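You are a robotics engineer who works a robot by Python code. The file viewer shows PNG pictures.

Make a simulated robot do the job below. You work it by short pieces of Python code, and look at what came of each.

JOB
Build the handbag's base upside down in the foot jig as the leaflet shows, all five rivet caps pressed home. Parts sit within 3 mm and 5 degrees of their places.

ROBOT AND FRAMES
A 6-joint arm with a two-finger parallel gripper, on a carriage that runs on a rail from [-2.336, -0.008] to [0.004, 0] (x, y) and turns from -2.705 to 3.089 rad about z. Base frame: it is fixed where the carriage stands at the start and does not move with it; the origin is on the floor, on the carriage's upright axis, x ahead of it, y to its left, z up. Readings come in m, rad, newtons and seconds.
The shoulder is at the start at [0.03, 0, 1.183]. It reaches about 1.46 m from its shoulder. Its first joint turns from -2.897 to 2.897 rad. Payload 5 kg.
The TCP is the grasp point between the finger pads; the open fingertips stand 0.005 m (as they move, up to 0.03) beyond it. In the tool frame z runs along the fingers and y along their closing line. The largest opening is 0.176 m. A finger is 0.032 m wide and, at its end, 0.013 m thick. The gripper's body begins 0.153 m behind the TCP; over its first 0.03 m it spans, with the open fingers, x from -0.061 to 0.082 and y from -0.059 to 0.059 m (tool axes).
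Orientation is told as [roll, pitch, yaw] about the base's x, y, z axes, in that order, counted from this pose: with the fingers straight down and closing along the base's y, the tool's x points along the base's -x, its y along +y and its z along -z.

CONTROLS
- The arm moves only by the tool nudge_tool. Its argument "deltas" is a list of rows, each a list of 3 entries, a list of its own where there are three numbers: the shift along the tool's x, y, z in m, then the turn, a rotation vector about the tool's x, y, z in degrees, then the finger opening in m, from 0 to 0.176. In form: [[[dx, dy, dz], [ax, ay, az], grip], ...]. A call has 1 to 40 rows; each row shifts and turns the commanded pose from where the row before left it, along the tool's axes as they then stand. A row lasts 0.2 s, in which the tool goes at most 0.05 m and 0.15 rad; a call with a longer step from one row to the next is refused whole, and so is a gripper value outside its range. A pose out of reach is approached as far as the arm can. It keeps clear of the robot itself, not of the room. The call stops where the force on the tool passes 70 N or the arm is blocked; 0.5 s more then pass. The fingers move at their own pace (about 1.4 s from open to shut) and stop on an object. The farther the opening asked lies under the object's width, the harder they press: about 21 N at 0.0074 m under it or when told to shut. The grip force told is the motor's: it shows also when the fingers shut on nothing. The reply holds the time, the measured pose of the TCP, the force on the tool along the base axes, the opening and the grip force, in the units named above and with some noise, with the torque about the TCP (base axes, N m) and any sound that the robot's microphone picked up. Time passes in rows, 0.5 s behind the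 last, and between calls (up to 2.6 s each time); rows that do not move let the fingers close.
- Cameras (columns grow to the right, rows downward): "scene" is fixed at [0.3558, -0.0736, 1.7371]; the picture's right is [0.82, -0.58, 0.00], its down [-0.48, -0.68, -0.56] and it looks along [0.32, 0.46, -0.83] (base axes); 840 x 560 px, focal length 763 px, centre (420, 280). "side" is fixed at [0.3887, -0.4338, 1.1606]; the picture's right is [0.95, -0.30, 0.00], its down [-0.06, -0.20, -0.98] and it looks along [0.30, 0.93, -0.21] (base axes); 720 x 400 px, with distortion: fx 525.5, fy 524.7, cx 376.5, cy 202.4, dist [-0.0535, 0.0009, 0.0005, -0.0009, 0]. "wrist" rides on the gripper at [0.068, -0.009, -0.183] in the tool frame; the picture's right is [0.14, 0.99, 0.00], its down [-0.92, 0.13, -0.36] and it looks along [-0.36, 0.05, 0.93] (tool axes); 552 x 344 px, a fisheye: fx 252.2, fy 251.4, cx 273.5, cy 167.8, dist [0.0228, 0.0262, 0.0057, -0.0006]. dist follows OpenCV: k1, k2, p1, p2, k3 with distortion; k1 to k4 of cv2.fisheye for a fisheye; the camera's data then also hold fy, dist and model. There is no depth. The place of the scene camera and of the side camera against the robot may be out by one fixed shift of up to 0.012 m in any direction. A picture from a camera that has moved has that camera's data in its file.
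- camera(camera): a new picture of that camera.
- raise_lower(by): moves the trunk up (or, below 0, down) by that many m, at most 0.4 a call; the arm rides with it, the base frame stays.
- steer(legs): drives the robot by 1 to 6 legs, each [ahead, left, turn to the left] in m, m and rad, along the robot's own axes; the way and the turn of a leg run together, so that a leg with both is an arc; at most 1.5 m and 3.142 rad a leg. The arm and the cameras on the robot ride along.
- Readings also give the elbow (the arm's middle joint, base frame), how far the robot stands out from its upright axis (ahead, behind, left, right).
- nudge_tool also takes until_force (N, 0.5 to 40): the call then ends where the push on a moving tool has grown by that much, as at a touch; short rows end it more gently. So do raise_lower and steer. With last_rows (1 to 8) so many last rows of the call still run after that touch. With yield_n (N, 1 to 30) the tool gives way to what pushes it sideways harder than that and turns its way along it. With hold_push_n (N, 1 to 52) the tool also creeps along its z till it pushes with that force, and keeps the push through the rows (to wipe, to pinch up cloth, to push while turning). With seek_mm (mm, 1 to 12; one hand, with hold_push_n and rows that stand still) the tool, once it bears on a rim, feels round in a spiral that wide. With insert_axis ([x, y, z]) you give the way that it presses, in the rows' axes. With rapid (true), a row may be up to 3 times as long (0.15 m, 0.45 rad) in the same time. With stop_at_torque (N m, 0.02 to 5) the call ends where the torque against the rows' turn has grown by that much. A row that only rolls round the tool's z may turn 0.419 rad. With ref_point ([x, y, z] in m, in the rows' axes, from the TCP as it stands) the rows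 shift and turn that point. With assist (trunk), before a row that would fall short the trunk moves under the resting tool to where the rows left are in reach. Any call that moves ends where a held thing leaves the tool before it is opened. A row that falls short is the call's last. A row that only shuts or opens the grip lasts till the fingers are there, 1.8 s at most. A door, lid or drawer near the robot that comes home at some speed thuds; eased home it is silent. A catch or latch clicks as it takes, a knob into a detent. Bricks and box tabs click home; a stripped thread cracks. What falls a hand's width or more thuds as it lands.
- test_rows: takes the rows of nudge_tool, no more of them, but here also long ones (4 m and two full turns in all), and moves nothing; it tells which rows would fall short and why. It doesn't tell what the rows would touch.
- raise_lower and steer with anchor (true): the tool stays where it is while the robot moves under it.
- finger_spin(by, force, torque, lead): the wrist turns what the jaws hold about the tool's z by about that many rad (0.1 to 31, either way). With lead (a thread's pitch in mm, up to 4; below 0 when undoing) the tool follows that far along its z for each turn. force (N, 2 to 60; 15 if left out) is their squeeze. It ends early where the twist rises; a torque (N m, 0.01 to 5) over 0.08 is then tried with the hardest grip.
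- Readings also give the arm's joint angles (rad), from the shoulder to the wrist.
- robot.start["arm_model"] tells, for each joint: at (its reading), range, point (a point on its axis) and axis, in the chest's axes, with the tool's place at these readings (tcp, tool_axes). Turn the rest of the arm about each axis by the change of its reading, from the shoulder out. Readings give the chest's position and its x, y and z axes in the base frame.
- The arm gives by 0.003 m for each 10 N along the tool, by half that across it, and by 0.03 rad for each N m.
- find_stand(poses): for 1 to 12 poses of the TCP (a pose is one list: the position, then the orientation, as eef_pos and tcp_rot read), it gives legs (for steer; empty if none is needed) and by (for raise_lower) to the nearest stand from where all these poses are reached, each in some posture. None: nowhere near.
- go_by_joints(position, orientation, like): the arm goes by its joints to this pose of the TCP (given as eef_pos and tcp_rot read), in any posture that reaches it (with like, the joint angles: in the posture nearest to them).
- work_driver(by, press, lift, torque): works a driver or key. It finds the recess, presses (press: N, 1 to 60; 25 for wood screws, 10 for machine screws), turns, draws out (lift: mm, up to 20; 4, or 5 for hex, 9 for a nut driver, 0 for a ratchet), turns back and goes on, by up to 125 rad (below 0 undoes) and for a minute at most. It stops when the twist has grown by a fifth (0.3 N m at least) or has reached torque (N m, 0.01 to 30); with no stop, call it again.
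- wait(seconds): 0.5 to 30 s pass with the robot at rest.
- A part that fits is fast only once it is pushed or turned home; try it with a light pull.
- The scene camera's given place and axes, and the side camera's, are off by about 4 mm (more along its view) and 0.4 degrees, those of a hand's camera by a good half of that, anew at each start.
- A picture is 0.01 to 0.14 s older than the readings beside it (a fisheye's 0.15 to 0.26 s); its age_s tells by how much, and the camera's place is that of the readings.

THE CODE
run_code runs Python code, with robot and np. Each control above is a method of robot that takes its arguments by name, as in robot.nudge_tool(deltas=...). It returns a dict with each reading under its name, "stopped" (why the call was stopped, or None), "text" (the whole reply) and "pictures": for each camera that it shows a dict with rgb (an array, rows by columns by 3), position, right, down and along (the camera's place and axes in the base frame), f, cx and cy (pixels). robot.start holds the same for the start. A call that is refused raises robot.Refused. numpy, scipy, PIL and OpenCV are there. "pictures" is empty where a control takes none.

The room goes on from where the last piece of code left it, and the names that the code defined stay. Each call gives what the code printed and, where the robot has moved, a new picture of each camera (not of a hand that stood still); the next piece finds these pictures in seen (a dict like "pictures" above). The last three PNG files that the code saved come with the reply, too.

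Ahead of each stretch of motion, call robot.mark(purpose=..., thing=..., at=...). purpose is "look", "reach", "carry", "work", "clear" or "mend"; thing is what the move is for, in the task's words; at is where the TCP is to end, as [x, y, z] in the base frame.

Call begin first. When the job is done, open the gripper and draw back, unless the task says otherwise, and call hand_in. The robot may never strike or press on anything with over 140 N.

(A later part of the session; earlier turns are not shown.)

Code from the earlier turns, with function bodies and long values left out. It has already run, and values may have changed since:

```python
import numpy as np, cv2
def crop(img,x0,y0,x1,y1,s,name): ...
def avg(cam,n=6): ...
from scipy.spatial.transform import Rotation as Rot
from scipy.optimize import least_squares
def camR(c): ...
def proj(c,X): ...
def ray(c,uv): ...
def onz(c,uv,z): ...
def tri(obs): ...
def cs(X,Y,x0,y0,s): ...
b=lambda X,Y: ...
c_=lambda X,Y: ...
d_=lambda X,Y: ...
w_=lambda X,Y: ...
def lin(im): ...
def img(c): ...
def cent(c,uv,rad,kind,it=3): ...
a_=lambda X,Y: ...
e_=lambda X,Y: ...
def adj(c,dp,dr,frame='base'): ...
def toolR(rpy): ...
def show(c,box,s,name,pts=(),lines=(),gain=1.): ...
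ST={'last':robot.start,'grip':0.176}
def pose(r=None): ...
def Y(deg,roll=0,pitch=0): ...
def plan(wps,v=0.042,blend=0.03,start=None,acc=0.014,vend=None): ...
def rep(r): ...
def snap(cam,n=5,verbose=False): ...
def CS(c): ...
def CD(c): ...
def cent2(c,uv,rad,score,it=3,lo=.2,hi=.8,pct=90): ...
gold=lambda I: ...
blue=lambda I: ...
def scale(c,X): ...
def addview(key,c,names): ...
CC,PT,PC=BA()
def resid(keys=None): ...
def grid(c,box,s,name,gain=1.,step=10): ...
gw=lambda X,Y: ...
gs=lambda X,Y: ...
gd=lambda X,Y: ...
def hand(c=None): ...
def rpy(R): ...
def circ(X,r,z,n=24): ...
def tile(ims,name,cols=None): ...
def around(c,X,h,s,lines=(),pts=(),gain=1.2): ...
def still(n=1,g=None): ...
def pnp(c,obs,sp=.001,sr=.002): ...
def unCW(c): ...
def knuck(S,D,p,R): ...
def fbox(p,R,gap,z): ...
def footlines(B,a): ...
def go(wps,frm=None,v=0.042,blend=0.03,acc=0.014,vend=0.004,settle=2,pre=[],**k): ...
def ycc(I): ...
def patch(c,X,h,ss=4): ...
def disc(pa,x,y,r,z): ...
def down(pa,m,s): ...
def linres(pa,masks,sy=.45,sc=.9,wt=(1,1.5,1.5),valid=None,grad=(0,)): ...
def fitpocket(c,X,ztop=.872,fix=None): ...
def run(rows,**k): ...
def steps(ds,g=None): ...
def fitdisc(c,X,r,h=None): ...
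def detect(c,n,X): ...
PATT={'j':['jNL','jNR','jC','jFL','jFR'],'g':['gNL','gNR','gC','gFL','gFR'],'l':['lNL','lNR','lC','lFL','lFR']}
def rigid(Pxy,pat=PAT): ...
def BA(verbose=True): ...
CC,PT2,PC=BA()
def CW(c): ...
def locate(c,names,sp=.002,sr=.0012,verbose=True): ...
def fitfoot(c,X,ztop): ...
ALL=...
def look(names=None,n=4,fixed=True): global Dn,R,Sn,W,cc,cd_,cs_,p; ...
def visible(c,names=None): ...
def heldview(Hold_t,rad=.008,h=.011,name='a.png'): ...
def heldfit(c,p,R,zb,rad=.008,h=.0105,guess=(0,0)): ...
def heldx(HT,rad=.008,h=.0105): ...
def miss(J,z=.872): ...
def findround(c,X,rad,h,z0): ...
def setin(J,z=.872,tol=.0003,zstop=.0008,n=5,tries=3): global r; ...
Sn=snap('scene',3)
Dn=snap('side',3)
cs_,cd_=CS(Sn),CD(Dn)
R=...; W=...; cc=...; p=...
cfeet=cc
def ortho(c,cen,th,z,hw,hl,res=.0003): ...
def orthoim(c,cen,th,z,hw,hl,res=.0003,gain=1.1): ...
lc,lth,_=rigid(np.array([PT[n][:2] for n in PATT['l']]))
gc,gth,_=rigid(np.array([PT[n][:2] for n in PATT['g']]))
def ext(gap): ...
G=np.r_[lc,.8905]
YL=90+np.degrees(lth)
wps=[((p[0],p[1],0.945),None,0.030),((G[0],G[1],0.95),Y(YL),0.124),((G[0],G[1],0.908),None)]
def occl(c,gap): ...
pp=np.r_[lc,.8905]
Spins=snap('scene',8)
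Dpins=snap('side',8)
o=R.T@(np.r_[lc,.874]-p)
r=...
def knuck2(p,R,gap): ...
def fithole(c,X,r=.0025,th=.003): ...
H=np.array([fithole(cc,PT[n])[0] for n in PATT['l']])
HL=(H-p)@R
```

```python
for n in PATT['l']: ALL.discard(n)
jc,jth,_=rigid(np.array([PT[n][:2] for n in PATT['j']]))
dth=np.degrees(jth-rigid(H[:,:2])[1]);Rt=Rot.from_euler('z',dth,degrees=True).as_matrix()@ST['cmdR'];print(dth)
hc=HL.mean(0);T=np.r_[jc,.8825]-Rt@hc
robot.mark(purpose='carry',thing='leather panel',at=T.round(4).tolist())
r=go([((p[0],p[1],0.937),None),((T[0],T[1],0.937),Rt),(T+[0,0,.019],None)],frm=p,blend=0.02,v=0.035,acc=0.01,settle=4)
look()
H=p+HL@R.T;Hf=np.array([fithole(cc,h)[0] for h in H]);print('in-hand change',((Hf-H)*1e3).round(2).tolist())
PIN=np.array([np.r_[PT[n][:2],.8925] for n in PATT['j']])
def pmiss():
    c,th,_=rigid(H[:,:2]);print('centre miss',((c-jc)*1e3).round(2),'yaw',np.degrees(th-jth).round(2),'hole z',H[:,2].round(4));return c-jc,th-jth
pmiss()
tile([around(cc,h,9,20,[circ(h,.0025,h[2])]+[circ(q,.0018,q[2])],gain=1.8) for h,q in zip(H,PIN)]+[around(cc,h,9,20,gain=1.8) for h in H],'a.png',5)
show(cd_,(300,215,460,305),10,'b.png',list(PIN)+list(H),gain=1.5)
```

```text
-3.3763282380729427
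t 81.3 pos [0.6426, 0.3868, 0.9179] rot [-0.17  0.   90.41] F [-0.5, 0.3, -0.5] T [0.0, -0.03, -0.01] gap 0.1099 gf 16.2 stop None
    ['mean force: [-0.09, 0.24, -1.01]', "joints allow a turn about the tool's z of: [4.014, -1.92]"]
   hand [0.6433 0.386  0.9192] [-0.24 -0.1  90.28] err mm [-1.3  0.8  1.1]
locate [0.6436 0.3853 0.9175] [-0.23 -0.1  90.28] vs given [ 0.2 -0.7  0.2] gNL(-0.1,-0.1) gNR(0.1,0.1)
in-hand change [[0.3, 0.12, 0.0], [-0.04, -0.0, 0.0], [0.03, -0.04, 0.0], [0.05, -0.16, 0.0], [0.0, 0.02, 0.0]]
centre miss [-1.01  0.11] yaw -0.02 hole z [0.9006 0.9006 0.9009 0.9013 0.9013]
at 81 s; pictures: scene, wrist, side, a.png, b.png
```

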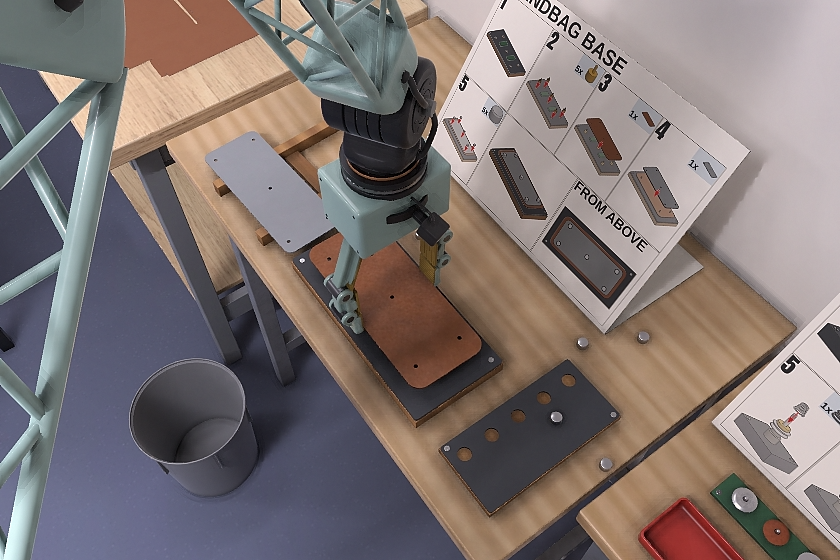

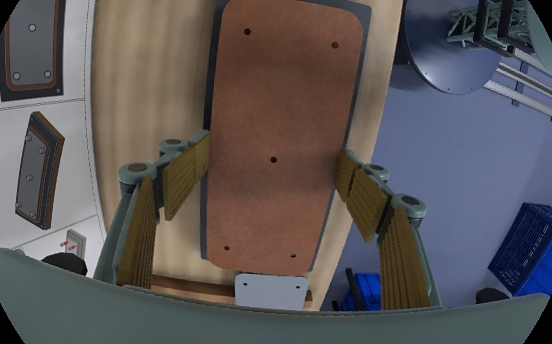

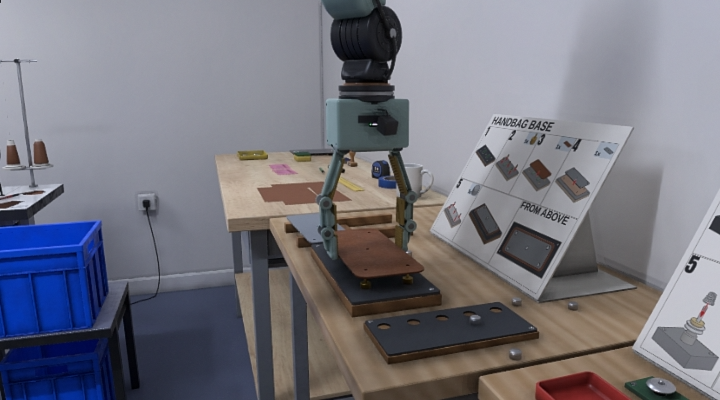

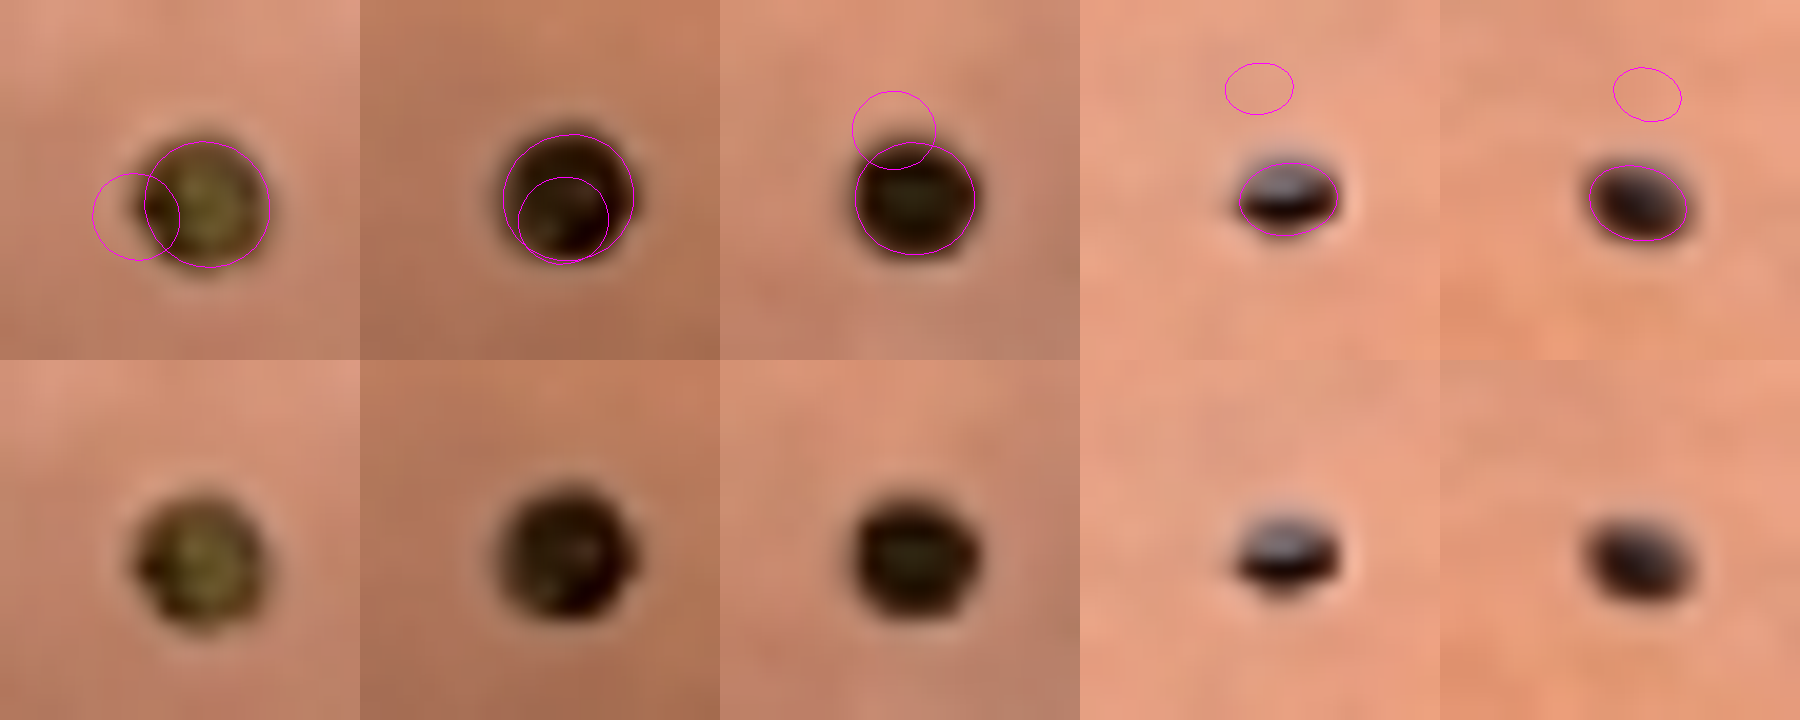

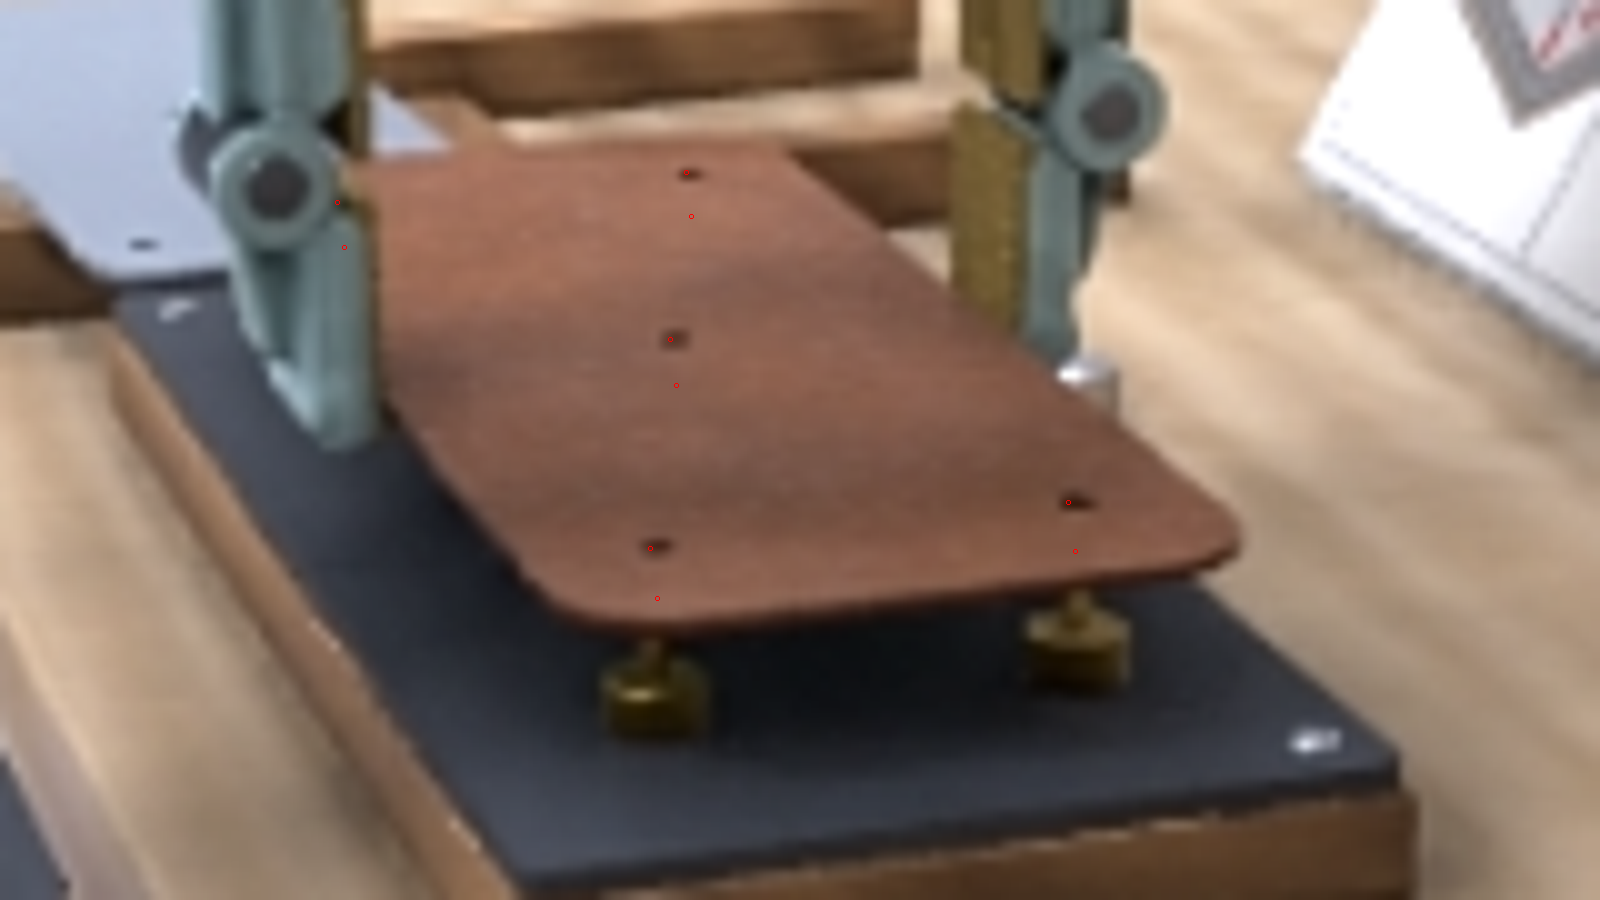

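```python
def panelpose(HL,sidx,didx,n=8,wl=('gNL','gNR'),verbose=True):
    global W,Sn,Dn,cs_,cd_,cc,p,R,H
    W=snap('wrist',4);Sn=snap('scene',n);Dn=snap('side',n);cs_,cd_=CS(Sn),CD(Dn);c0=CW(W);cw=c0
    for it in range(2):
        p0,R0_=hand(unCW(cw));H=p0+HL@R0_.T;ob=[]
        for c,idx,rad in((cs_,sidx,3.8),(cd_,didx,(4,2.4))):
            for i in idx:
                uu=cent(c,proj(c,H[i])[0],rad,'dark')
                if uu is not None and np.linalg.norm(uu-proj(c,H[i])[0])<(3 if it==0 else 1): ob.append((c,i,uu))
        wo=[(n_,detect(cw,n_,PT[n_])[0]) for n_ in wl];wo=[o for o in wo if o[1] is not None and np.linalg.norm(o[1]-proj(cw,PT[o[0]])[0])<(3 if it==0 else 1)]
        def f(e):
            c=adj(c0,e[:3],e[3:],'cam');pp,RR=hand(unCW(c));Hh=pp+HL@RR.T
            return np.concatenate([(proj(cq,Hh[i])[0]-uu)/.15 for cq,i,uu in ob]+[(proj(c,PT[n_])[0]-uu)/.3 for n_,uu in wo]+[e[:3]/.002,e[3:]/.0012])
        s=least_squares(f,np.zeros(6),x_scale=1e-3,loss='soft_l1',f_scale=2);cw=adj(c0,s.x[:3],s.x[3:],'cam')
    cc=cw;p,R=hand(unCW(cc));H=p+HL@R.T
    if verbose: print('pose',p.round(4),rpy(R).round(2),'res',[('s' if c is cs_ else 'd',i,*(uu-proj(c,H[i])[0]).round(1).tolist()) for c,i,uu in ob],[(n_,*(uu-proj(cc,PT[n_])[0]).round(1).tolist()) for n_,uu in wo])
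panelpose(HL,[0,1,2,3],[0,1,2,4]);pm=pmiss()
# where the pins really are, from the clear pictures
cS,cD=CS(Spins),CD(Dpins)
for n in PATT['j']:
    X=np.r_[PT[n][:2],.8792]
    def ff(c):
        pa=patch(c,X,int(scale(c,X)*.008+3))
        def f(q):
            t=disc(pa,q[0],q[1],.0078,X[2]);sil=np.maximum(t,np.maximum(disc(pa,q[0],q[1],.008,.872),disc(pa,q[0],q[1],.008,.876)))
            pin=np.max([disc(pa,q[0],q[1],.0018,z) for z in np.linspace(.8795,.892,8)],0);return linres(pa,[(1-sil)*(1-pin),t*(1-pin),(sil-t)*(1-pin),pin],grad=(0,1))
        s=least_squares(lambda e:f(X[:2]+(e-1)*1e-3),np.ones(2),diff_step=.05);return (s.x-1).round(2)
    print(n,ff(cS),ff(cfeet))
```

```text
pose [0.6442 0.3847 0.9177] [-0.21 -0.11 90.38] res [('s', 0, 0.0, 0.1), ('s', 1, 0.1, 0.0), ('s', 2, -0.2, -0.0), ('s', 3, -0.2, -0.0), ('d', 0, 0.1, -0.1), ('d', 1, 0.2, -0.0), ('d', 2, 0.0, 0.1), ('d', 4, 0.2, 0.2)] [('gNL', -0.2, -0.3), ('gNR', -0.1, -0.2)]
centre miss [-0.41 -0.48] yaw 0.08 hole z [0.9008 0.9007 0.9011 0.9015 0.9014]
jNL [-0.75  0.45] [-0.55  0.24]
jNR [-0.21 -0.36] [ 0.12 -0.47]
jC [-0.71  0.25] [-0.2   0.05]
jFL [-0.4  -0.11] [-0.13 -0.06]
jFR [-0.34  0.29] [-0.23  0.38]
at 81 s; pictures: none, as the robot has not moved
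```

```python
jcp=jc+[-.00025,.00005]
r=run(steps([(.0001,.0004,-.002),(0,0,-.0015)]+[(0,0,-.001)]*7)+still(1),until_force=3)
panelpose(HL,[0,1,2,3],[0,1,2,4],n=4);pm=pmiss()
Hf=np.array([fithole(cc,h)[0] for h in H])
tile([around(cc,h,9,20,[circ(h,.0025,h[2])]+[circ(q,.0018,q[2])],gain=1.5) for h,q in zip(H,PIN)]+[around(cc,h,9,20,gain=1.5) for h in H],'a.png',5)
show(cd_,(300,215,460,305),10,'b.png',list(PIN)+list(H),gain=1.5)
```

```text
t 83.2 pos [0.6432, 0.3864, 0.9125] rot [-0.11  0.11 90.41] F [1.0, 1.2, 1.0] T [-0.15, 0.08, -0.01] gap 0.1099 gf 16.3 stop stopped in row 7: the force on the tool changed by as much as was asked; the commanded pose now lies on the row's line, as far along as the tool got
    ["joints allow a turn about the tool's z of: [4.014, -1.92]", "stopped in row 7: the force on the tool changed by as much as was asked; the commanded pose now lies on the row's line, as far along as the tool got"]
pose [0.6458 0.385  0.912 ] [-0.15  0.15 90.37] res [('s', 0, -0.1, 0.0), ('s', 1, 0.0, 0.1), ('s', 2, -0.2, -0.0), ('s', 3, -0.0, -0.1), ('d', 0, 0.1, 0.1), ('d', 1, 0.1, -0.1), ('d', 2, 0.2, -0.0), ('d', 4, -0.0, -0.0)] [('gNL', -0.2, 0.2), ('gNR', -0.2, 0.1)]
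centre miss [ 1.24 -0.2 ] yaw 0.07 hole z [0.8956 0.8954 0.8953 0.8954 0.8952]
at 83 s; pictures: scene, wrist, side, a.png, b.png
```

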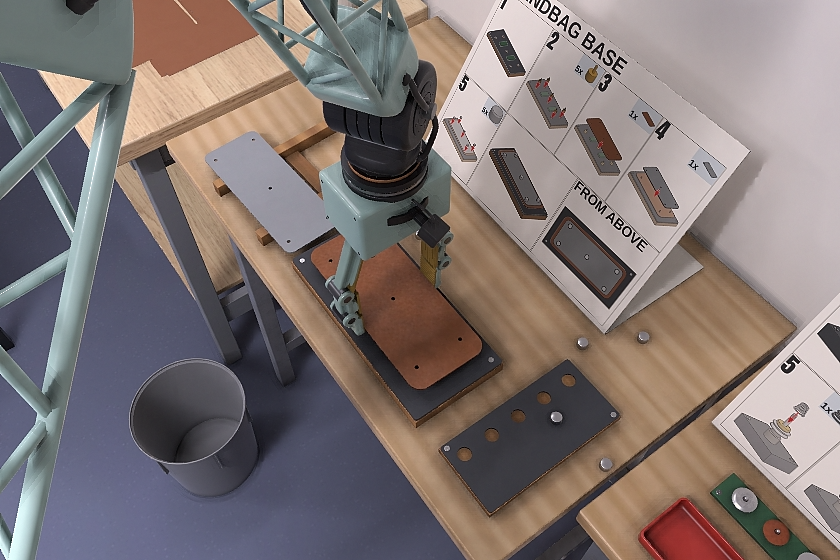

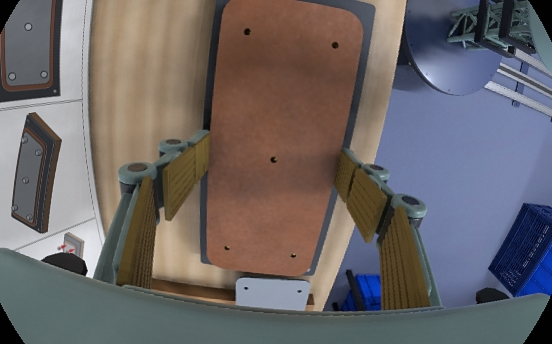

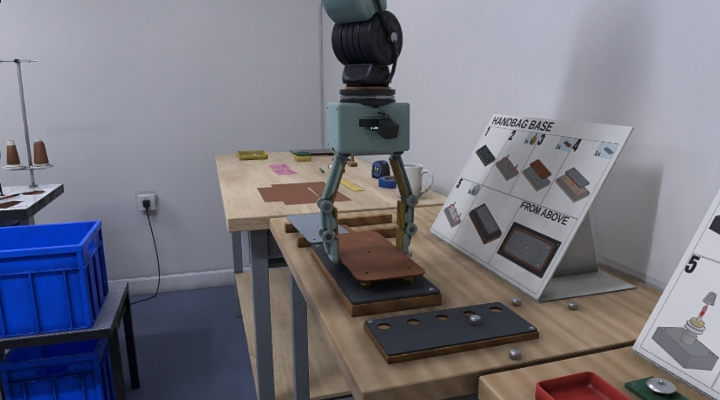

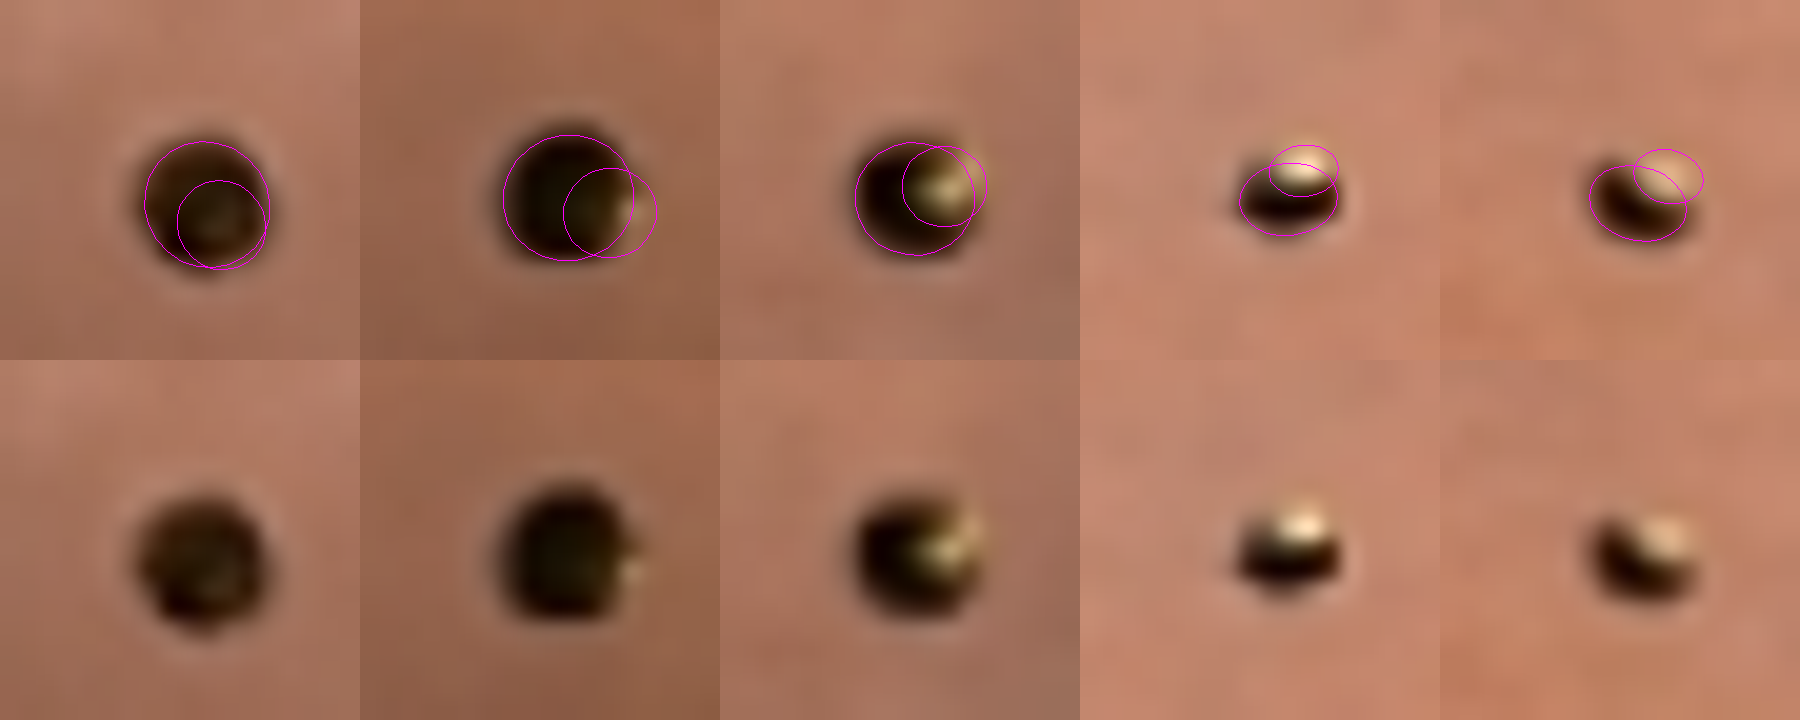

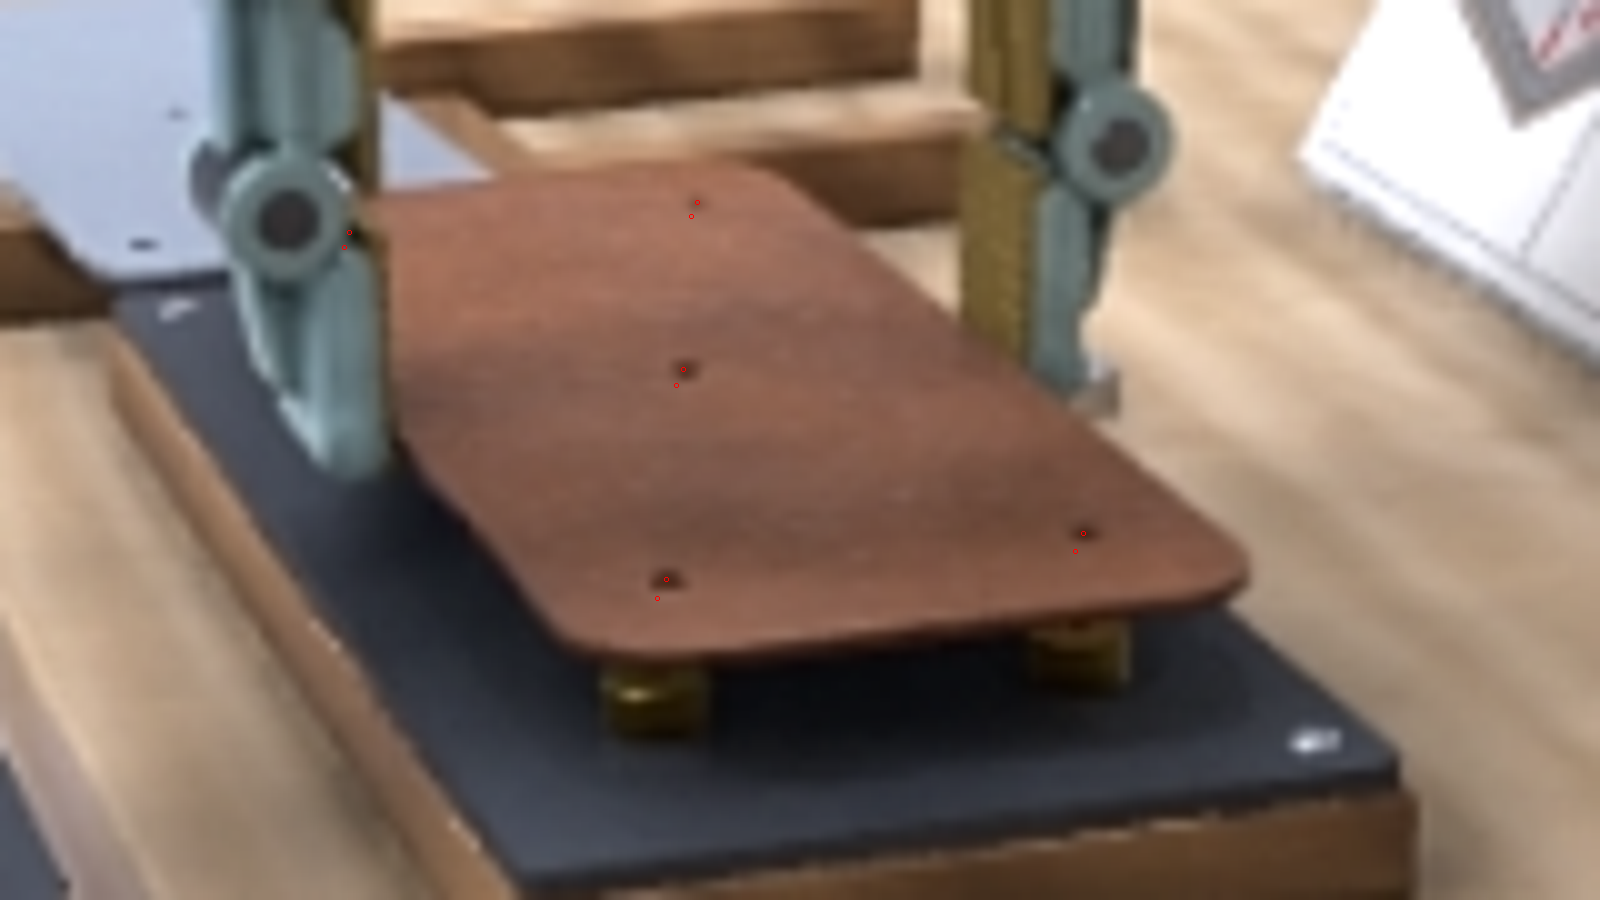

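```python
r=run(steps([(-.0007,.0001,.0003),(-.0007,.0001,0),(0,0,0),(0,0,-.0008)]+[(0,0,-.001)]*4)+still(1),until_force=3.5)
def panelcheck(sidx=[0,1,2,3],didx=[0,1,2,4],wl=('gNL','gNR')):
    panelpose(HL,sidx,didx,n=4,wl=wl);pm=pmiss()
    tile([around(cc,h,9,20,[circ(h,.0025,h[2])]+[circ(q,.0018,q[2])],gain=1.5) for h,q in zip(H,PIN)]+[around(cc,h,9,20,gain=1.5) for h in H],'a.png',5)
    show(cd_,(300,215,460,305),10,'b.png',list(PIN)+list(H),gain=1.5);return pm
pm=panelcheck()
```

```text
t 85.2 pos [0.6425, 0.3866, 0.9101] rot [-6.000e-02  0.000e+00  9.041e+01] F [0.4, 0.5, -0.8] T [0.02, 0.0, 0.0] gap 0.1099 gf 15.8 stop None
    ["joints allow a turn about the tool's z of: [4.014, -1.92]"]
pose [0.6445 0.386  0.9081] [-2.100e-01 -4.000e-02  9.048e+01] res [('s', 0, 0.4, -0.1), ('s', 1, 0.0, 0.1), ('s', 2, -0.2, 0.1), ('s', 3, -0.0, 0.0), ('d', 1, -0.7, -0.3), ('d', 2, 0.7, 0.3), ('d', 4, -0.1, 0.1)] [('gNL', 0.1, -0.4), ('gNR', 0.1, -0.2)]
centre miss [-0.05  0.83] yaw 0.18 hole z [0.8913 0.8912 0.8915 0.8918 0.8917]
at 85 s; pictures: scene, wrist, side, a.png, b.png
```

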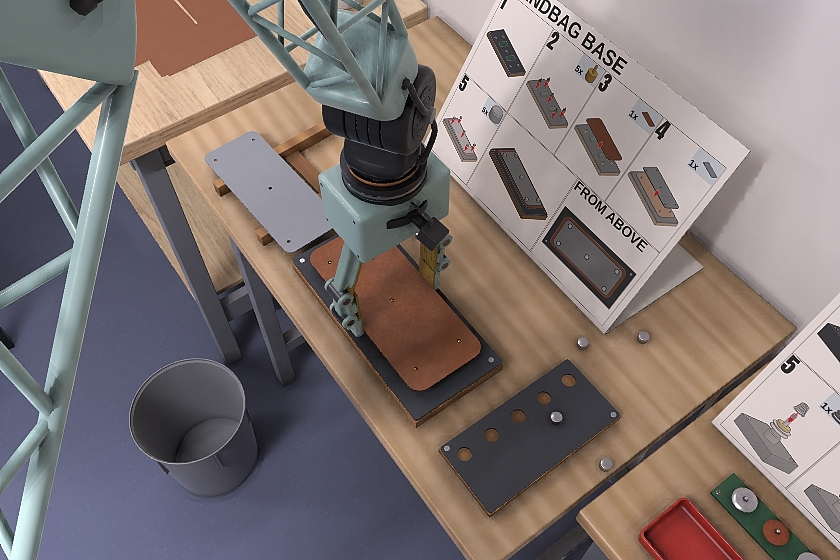

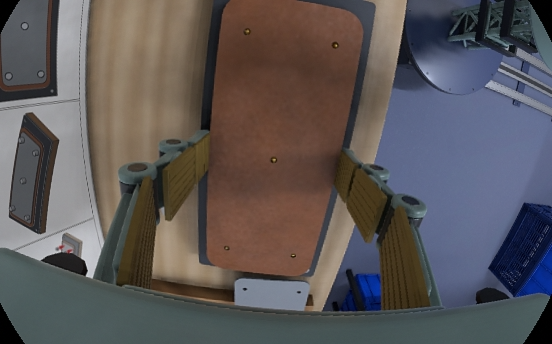

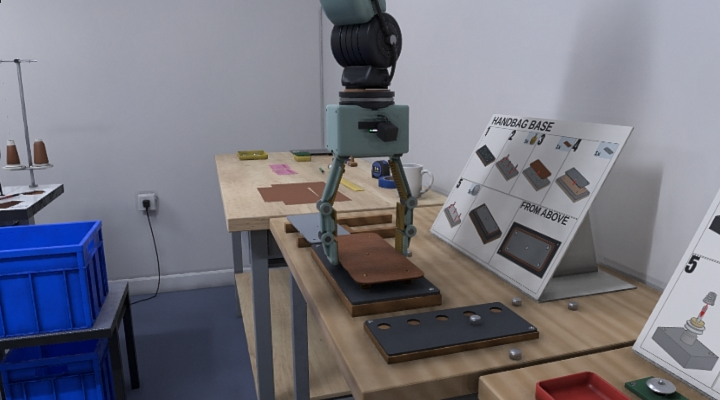

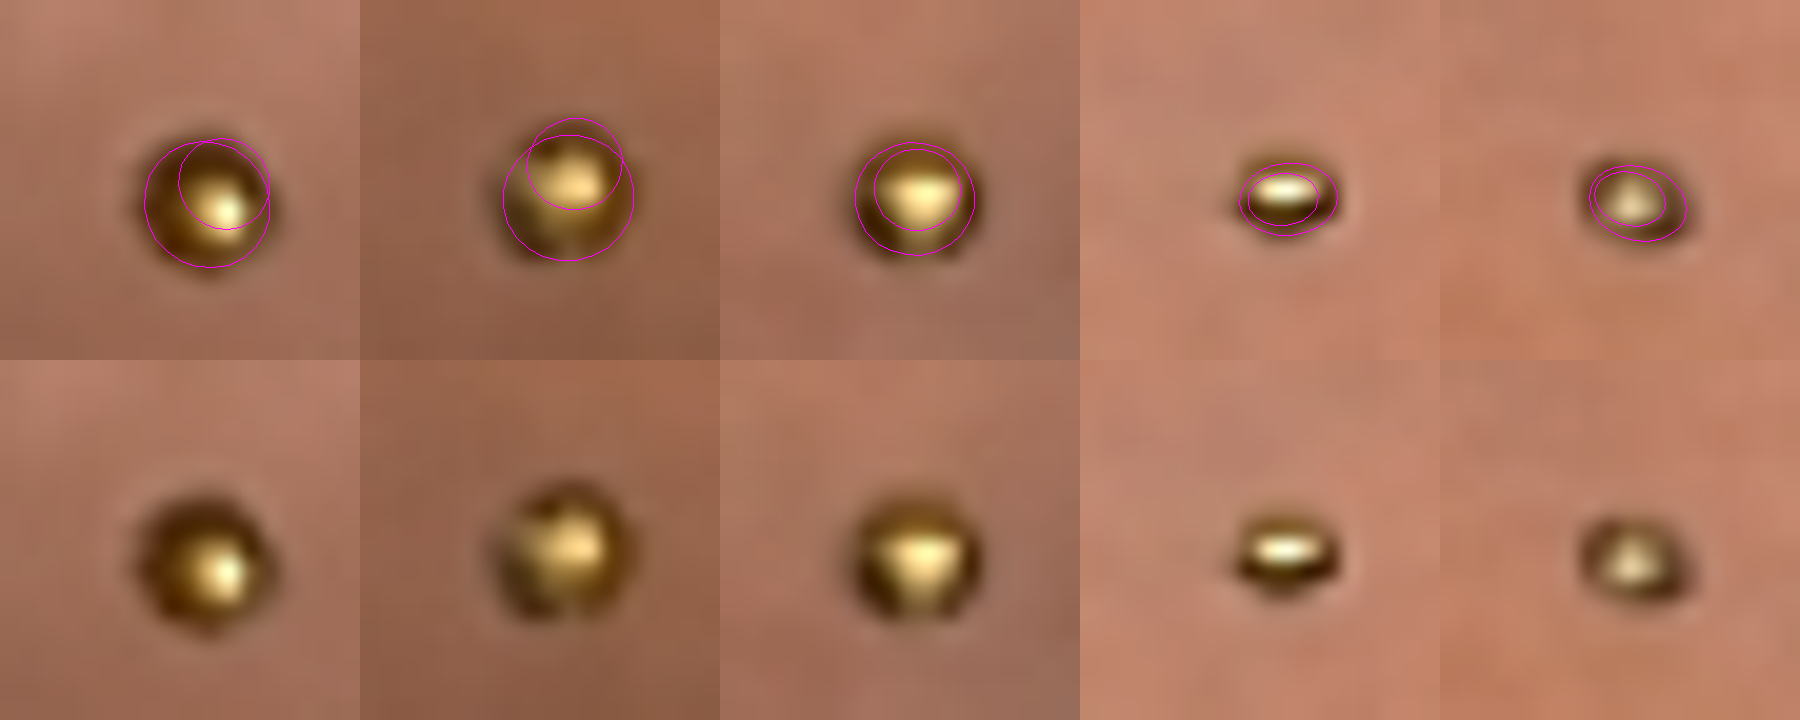

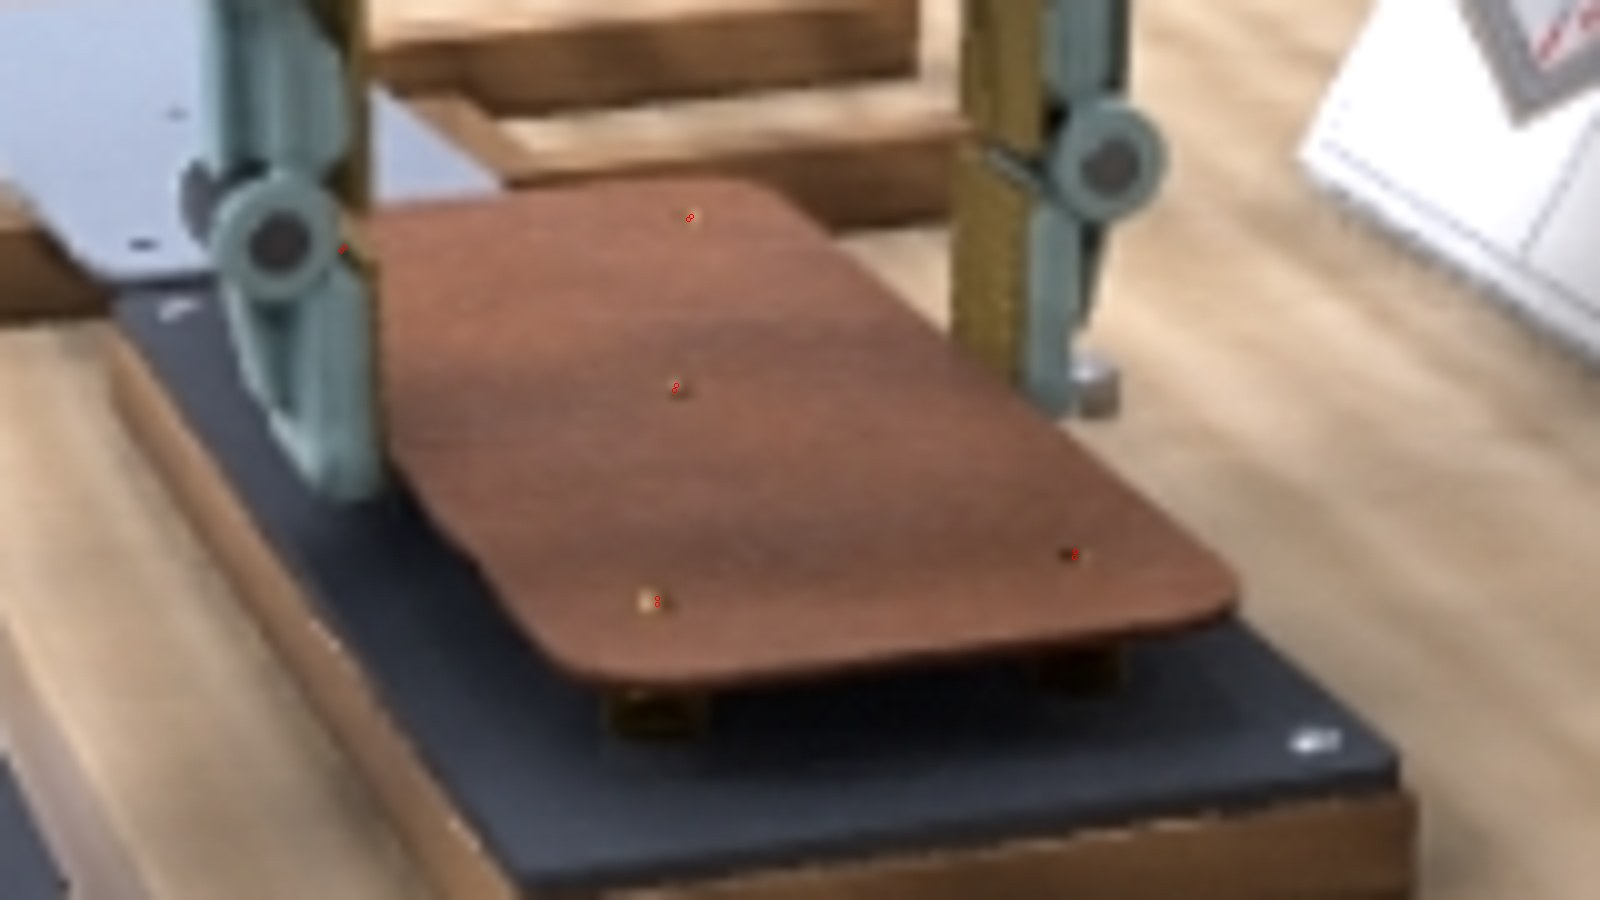

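```python
r=run(steps([(0,-.0003,-.002)]+[(0,0,-.002)]*2+[(0,0,-.001)]*5)+still(1),until_force=4)
W=snap('wrist',3);Sn=snap('scene',4);Dn=snap('side',4);cs_,cd_=CS(Sn),CD(Dn);cc,p,R=locate(W,['gNL','gNR'])
kk=knuck2(p,R,.110);print(kk.round(1));p=p+kk.mean(0)*1e-3;print(p,'leather top',p[2]-HL[:,2].mean())
show(cd_,(300,215,460,305),10,'b.png',list(PIN),gain=1.5)
```

```text
t 87.3 pos [0.6434, 0.3857, 0.9008] rot [-6.000e-02  1.100e-01  9.041e+01] F [-0.2, 0.4, 0.2] T [-0.03, -0.03, -0.02] gap 0.1099 gf 16.6 stop stopped in row 8: the force on the tool changed by as much as was asked; the commanded pose now lies on the row's line, as far along as the tool got
    ["joints allow a turn about the tool's z of: [4.014, -1.92]", "stopped in row 8: the force on the tool changed by as much as was asked; the commanded pose now lies on the row's line, as far along as the tool got"]
locate [0.6449 0.3842 0.8998] [-1.800e-01  9.000e-02  9.044e+01] vs given [ 1.5 -0.8 -0.1] gNL(-0.0,-0.0) gNR(0.1,0.0)
[[-0.3  0.4  0.2]
 [-0.   0.4  0.2]
 [ 1.  -0.3  0.4]
 [ 1.3  0.4 -0. ]]
[0.64538347 0.38443733 0.89996188] leather top 0.8833735934288545
at 87 s; pictures: scene, wrist, side, b.png
```

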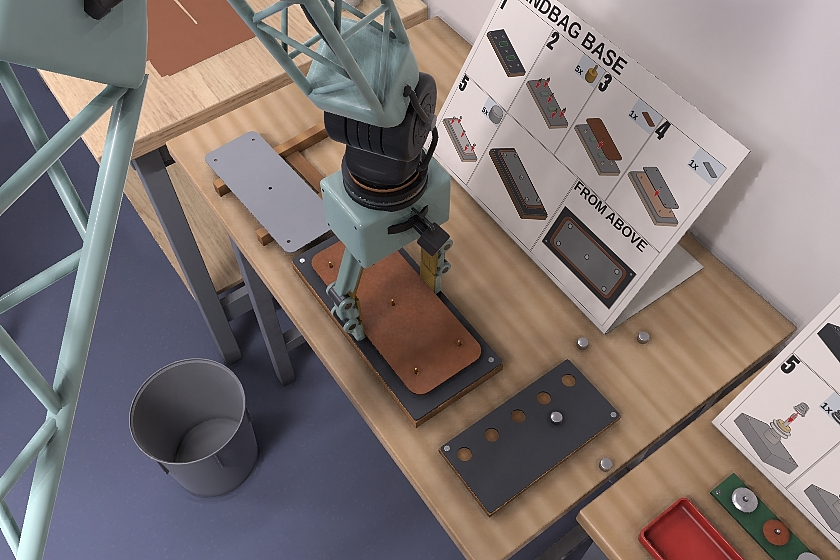

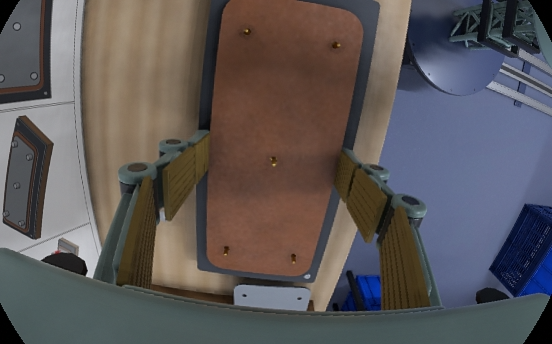

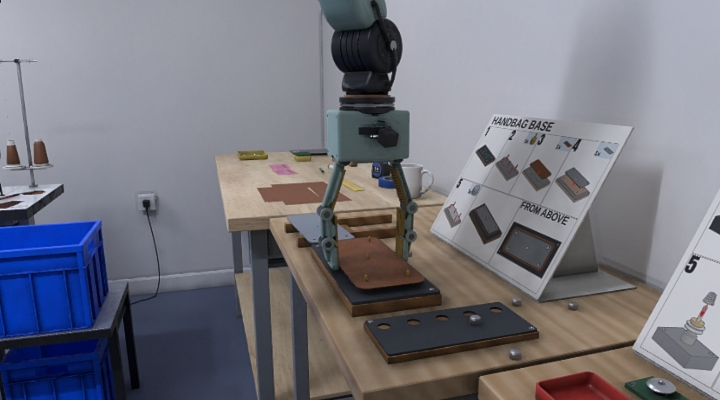

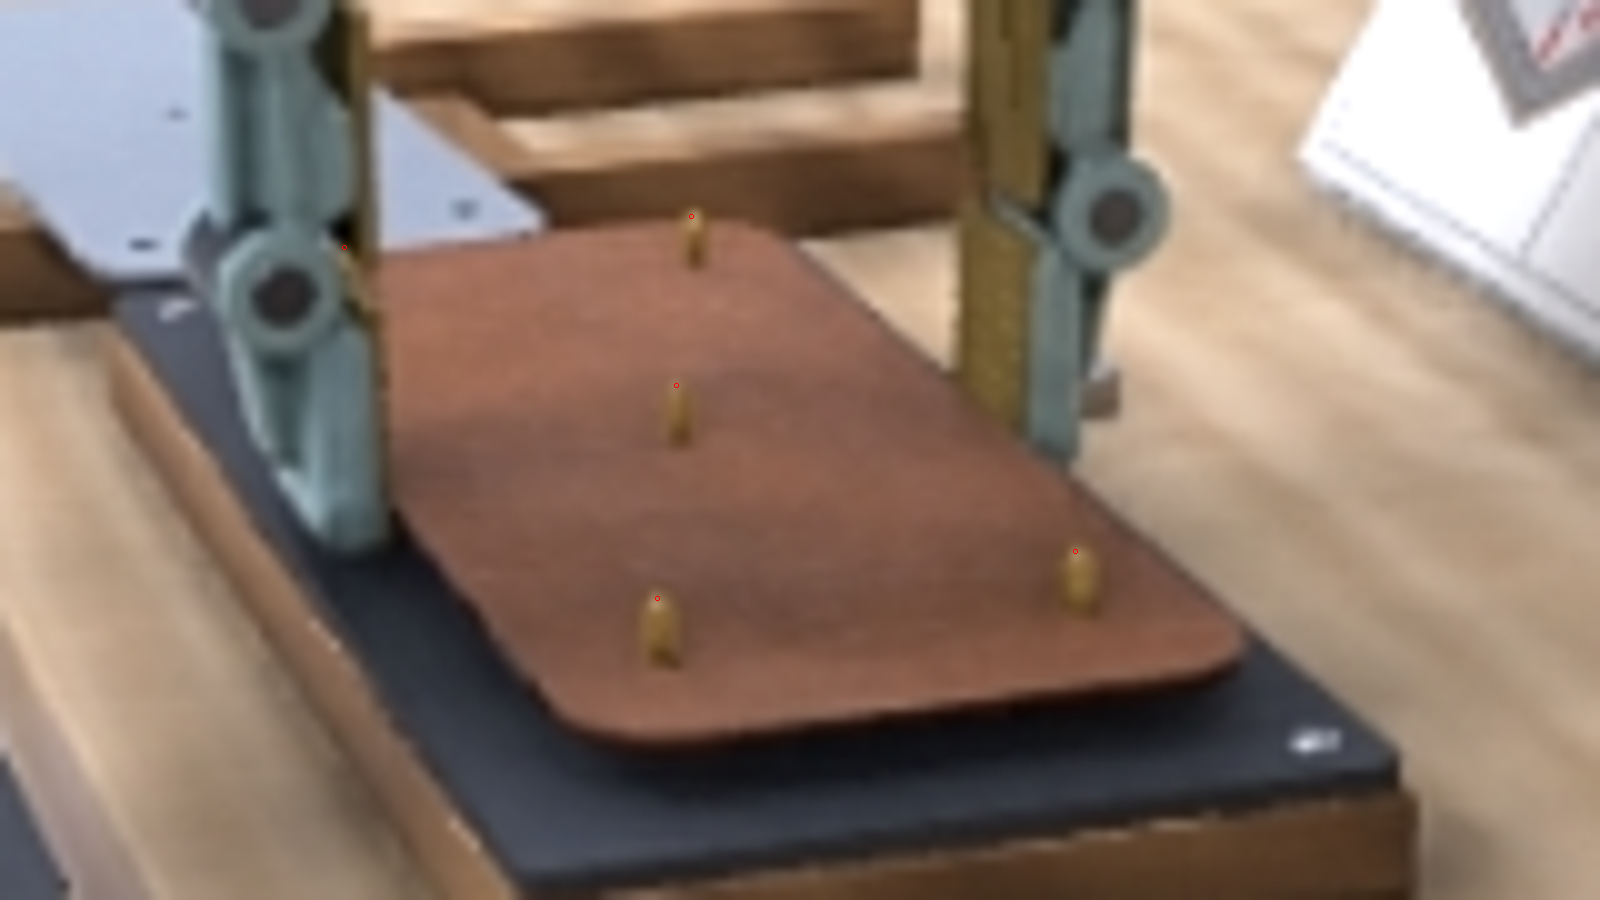

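```python
robot.mark(purpose='clear',thing='leather panel',at=[p[0],p[1],0.94])
r=run(still(1,0.122))
G=np.r_[gc,.8943];YG=90+np.degrees(gth)
robot.mark(purpose='reach',thing='grey stiffening board',at=G.round(4).tolist())
r=go([((p[0],p[1],0.94),None,0.122),((G[0],G[1],0.94),Y(YG),0.110),((G[0],G[1],0.91),None)],frm=p,blend=0.02,settle=3)
look(['gNL','gNR','gC','gFL','gFR','js1'])
o=R.T@(np.r_[gc,.8735]-p);print('offset',(o*1e3).round(1))
Sle=snap('scene',8);Dle=snap('side',8)
show(CD(Dle),(300,215,460,305),10,'a.png',list(PIN),gain=1.5)
show(CS(Sle),(290,220,510,420),6,'b.png',list(PIN),gain=1.3)
```

```text
t 88.1 pos [0.6434, 0.3857, 0.9009] rot [-6.000e-02  1.100e-01  9.041e+01] F [-0.5, 0.0, 0.1] T [0.0, 0.0, -0.01] gap 0.122 gf 0.1 stop None
    ['mean force: [0.0, -0.28, -0.2]', "joints allow a turn about the tool's z of: [4.014, -1.92]"]
t 91.0 pos [0.6111, 0.6652, 0.9107] rot [ 0.11  0.   93.62] F [0.1, 0.0, 0.0] T [0.0, 0.02, 0.0] gap 0.1099 gf 0.0 stop None
    ['mean force: [-0.13, 0.01, -0.38]', "joints allow a turn about the tool's z of: [3.665, -2.094]"]
   hand [0.6112 0.6652 0.9124] [ 3.000e-02 -1.000e-01  9.351e+01] err mm [-2.8  0.4  2.4]
locate [0.612  0.6635 0.9095] [ 1.000e-02 -8.000e-02  9.358e+01] vs given [ 0.8 -1.7 -1. ] gC(-0.1,-0.2) gFL(-0.2,0.3) gFR(-0.0,-0.1) gNL(0.1,-0.1) gNR(0.2,0.2)
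offset [-1.1 -2.1 36. ]
at 91 s; pictures: scene, wrist, side, a.png, b.png
```

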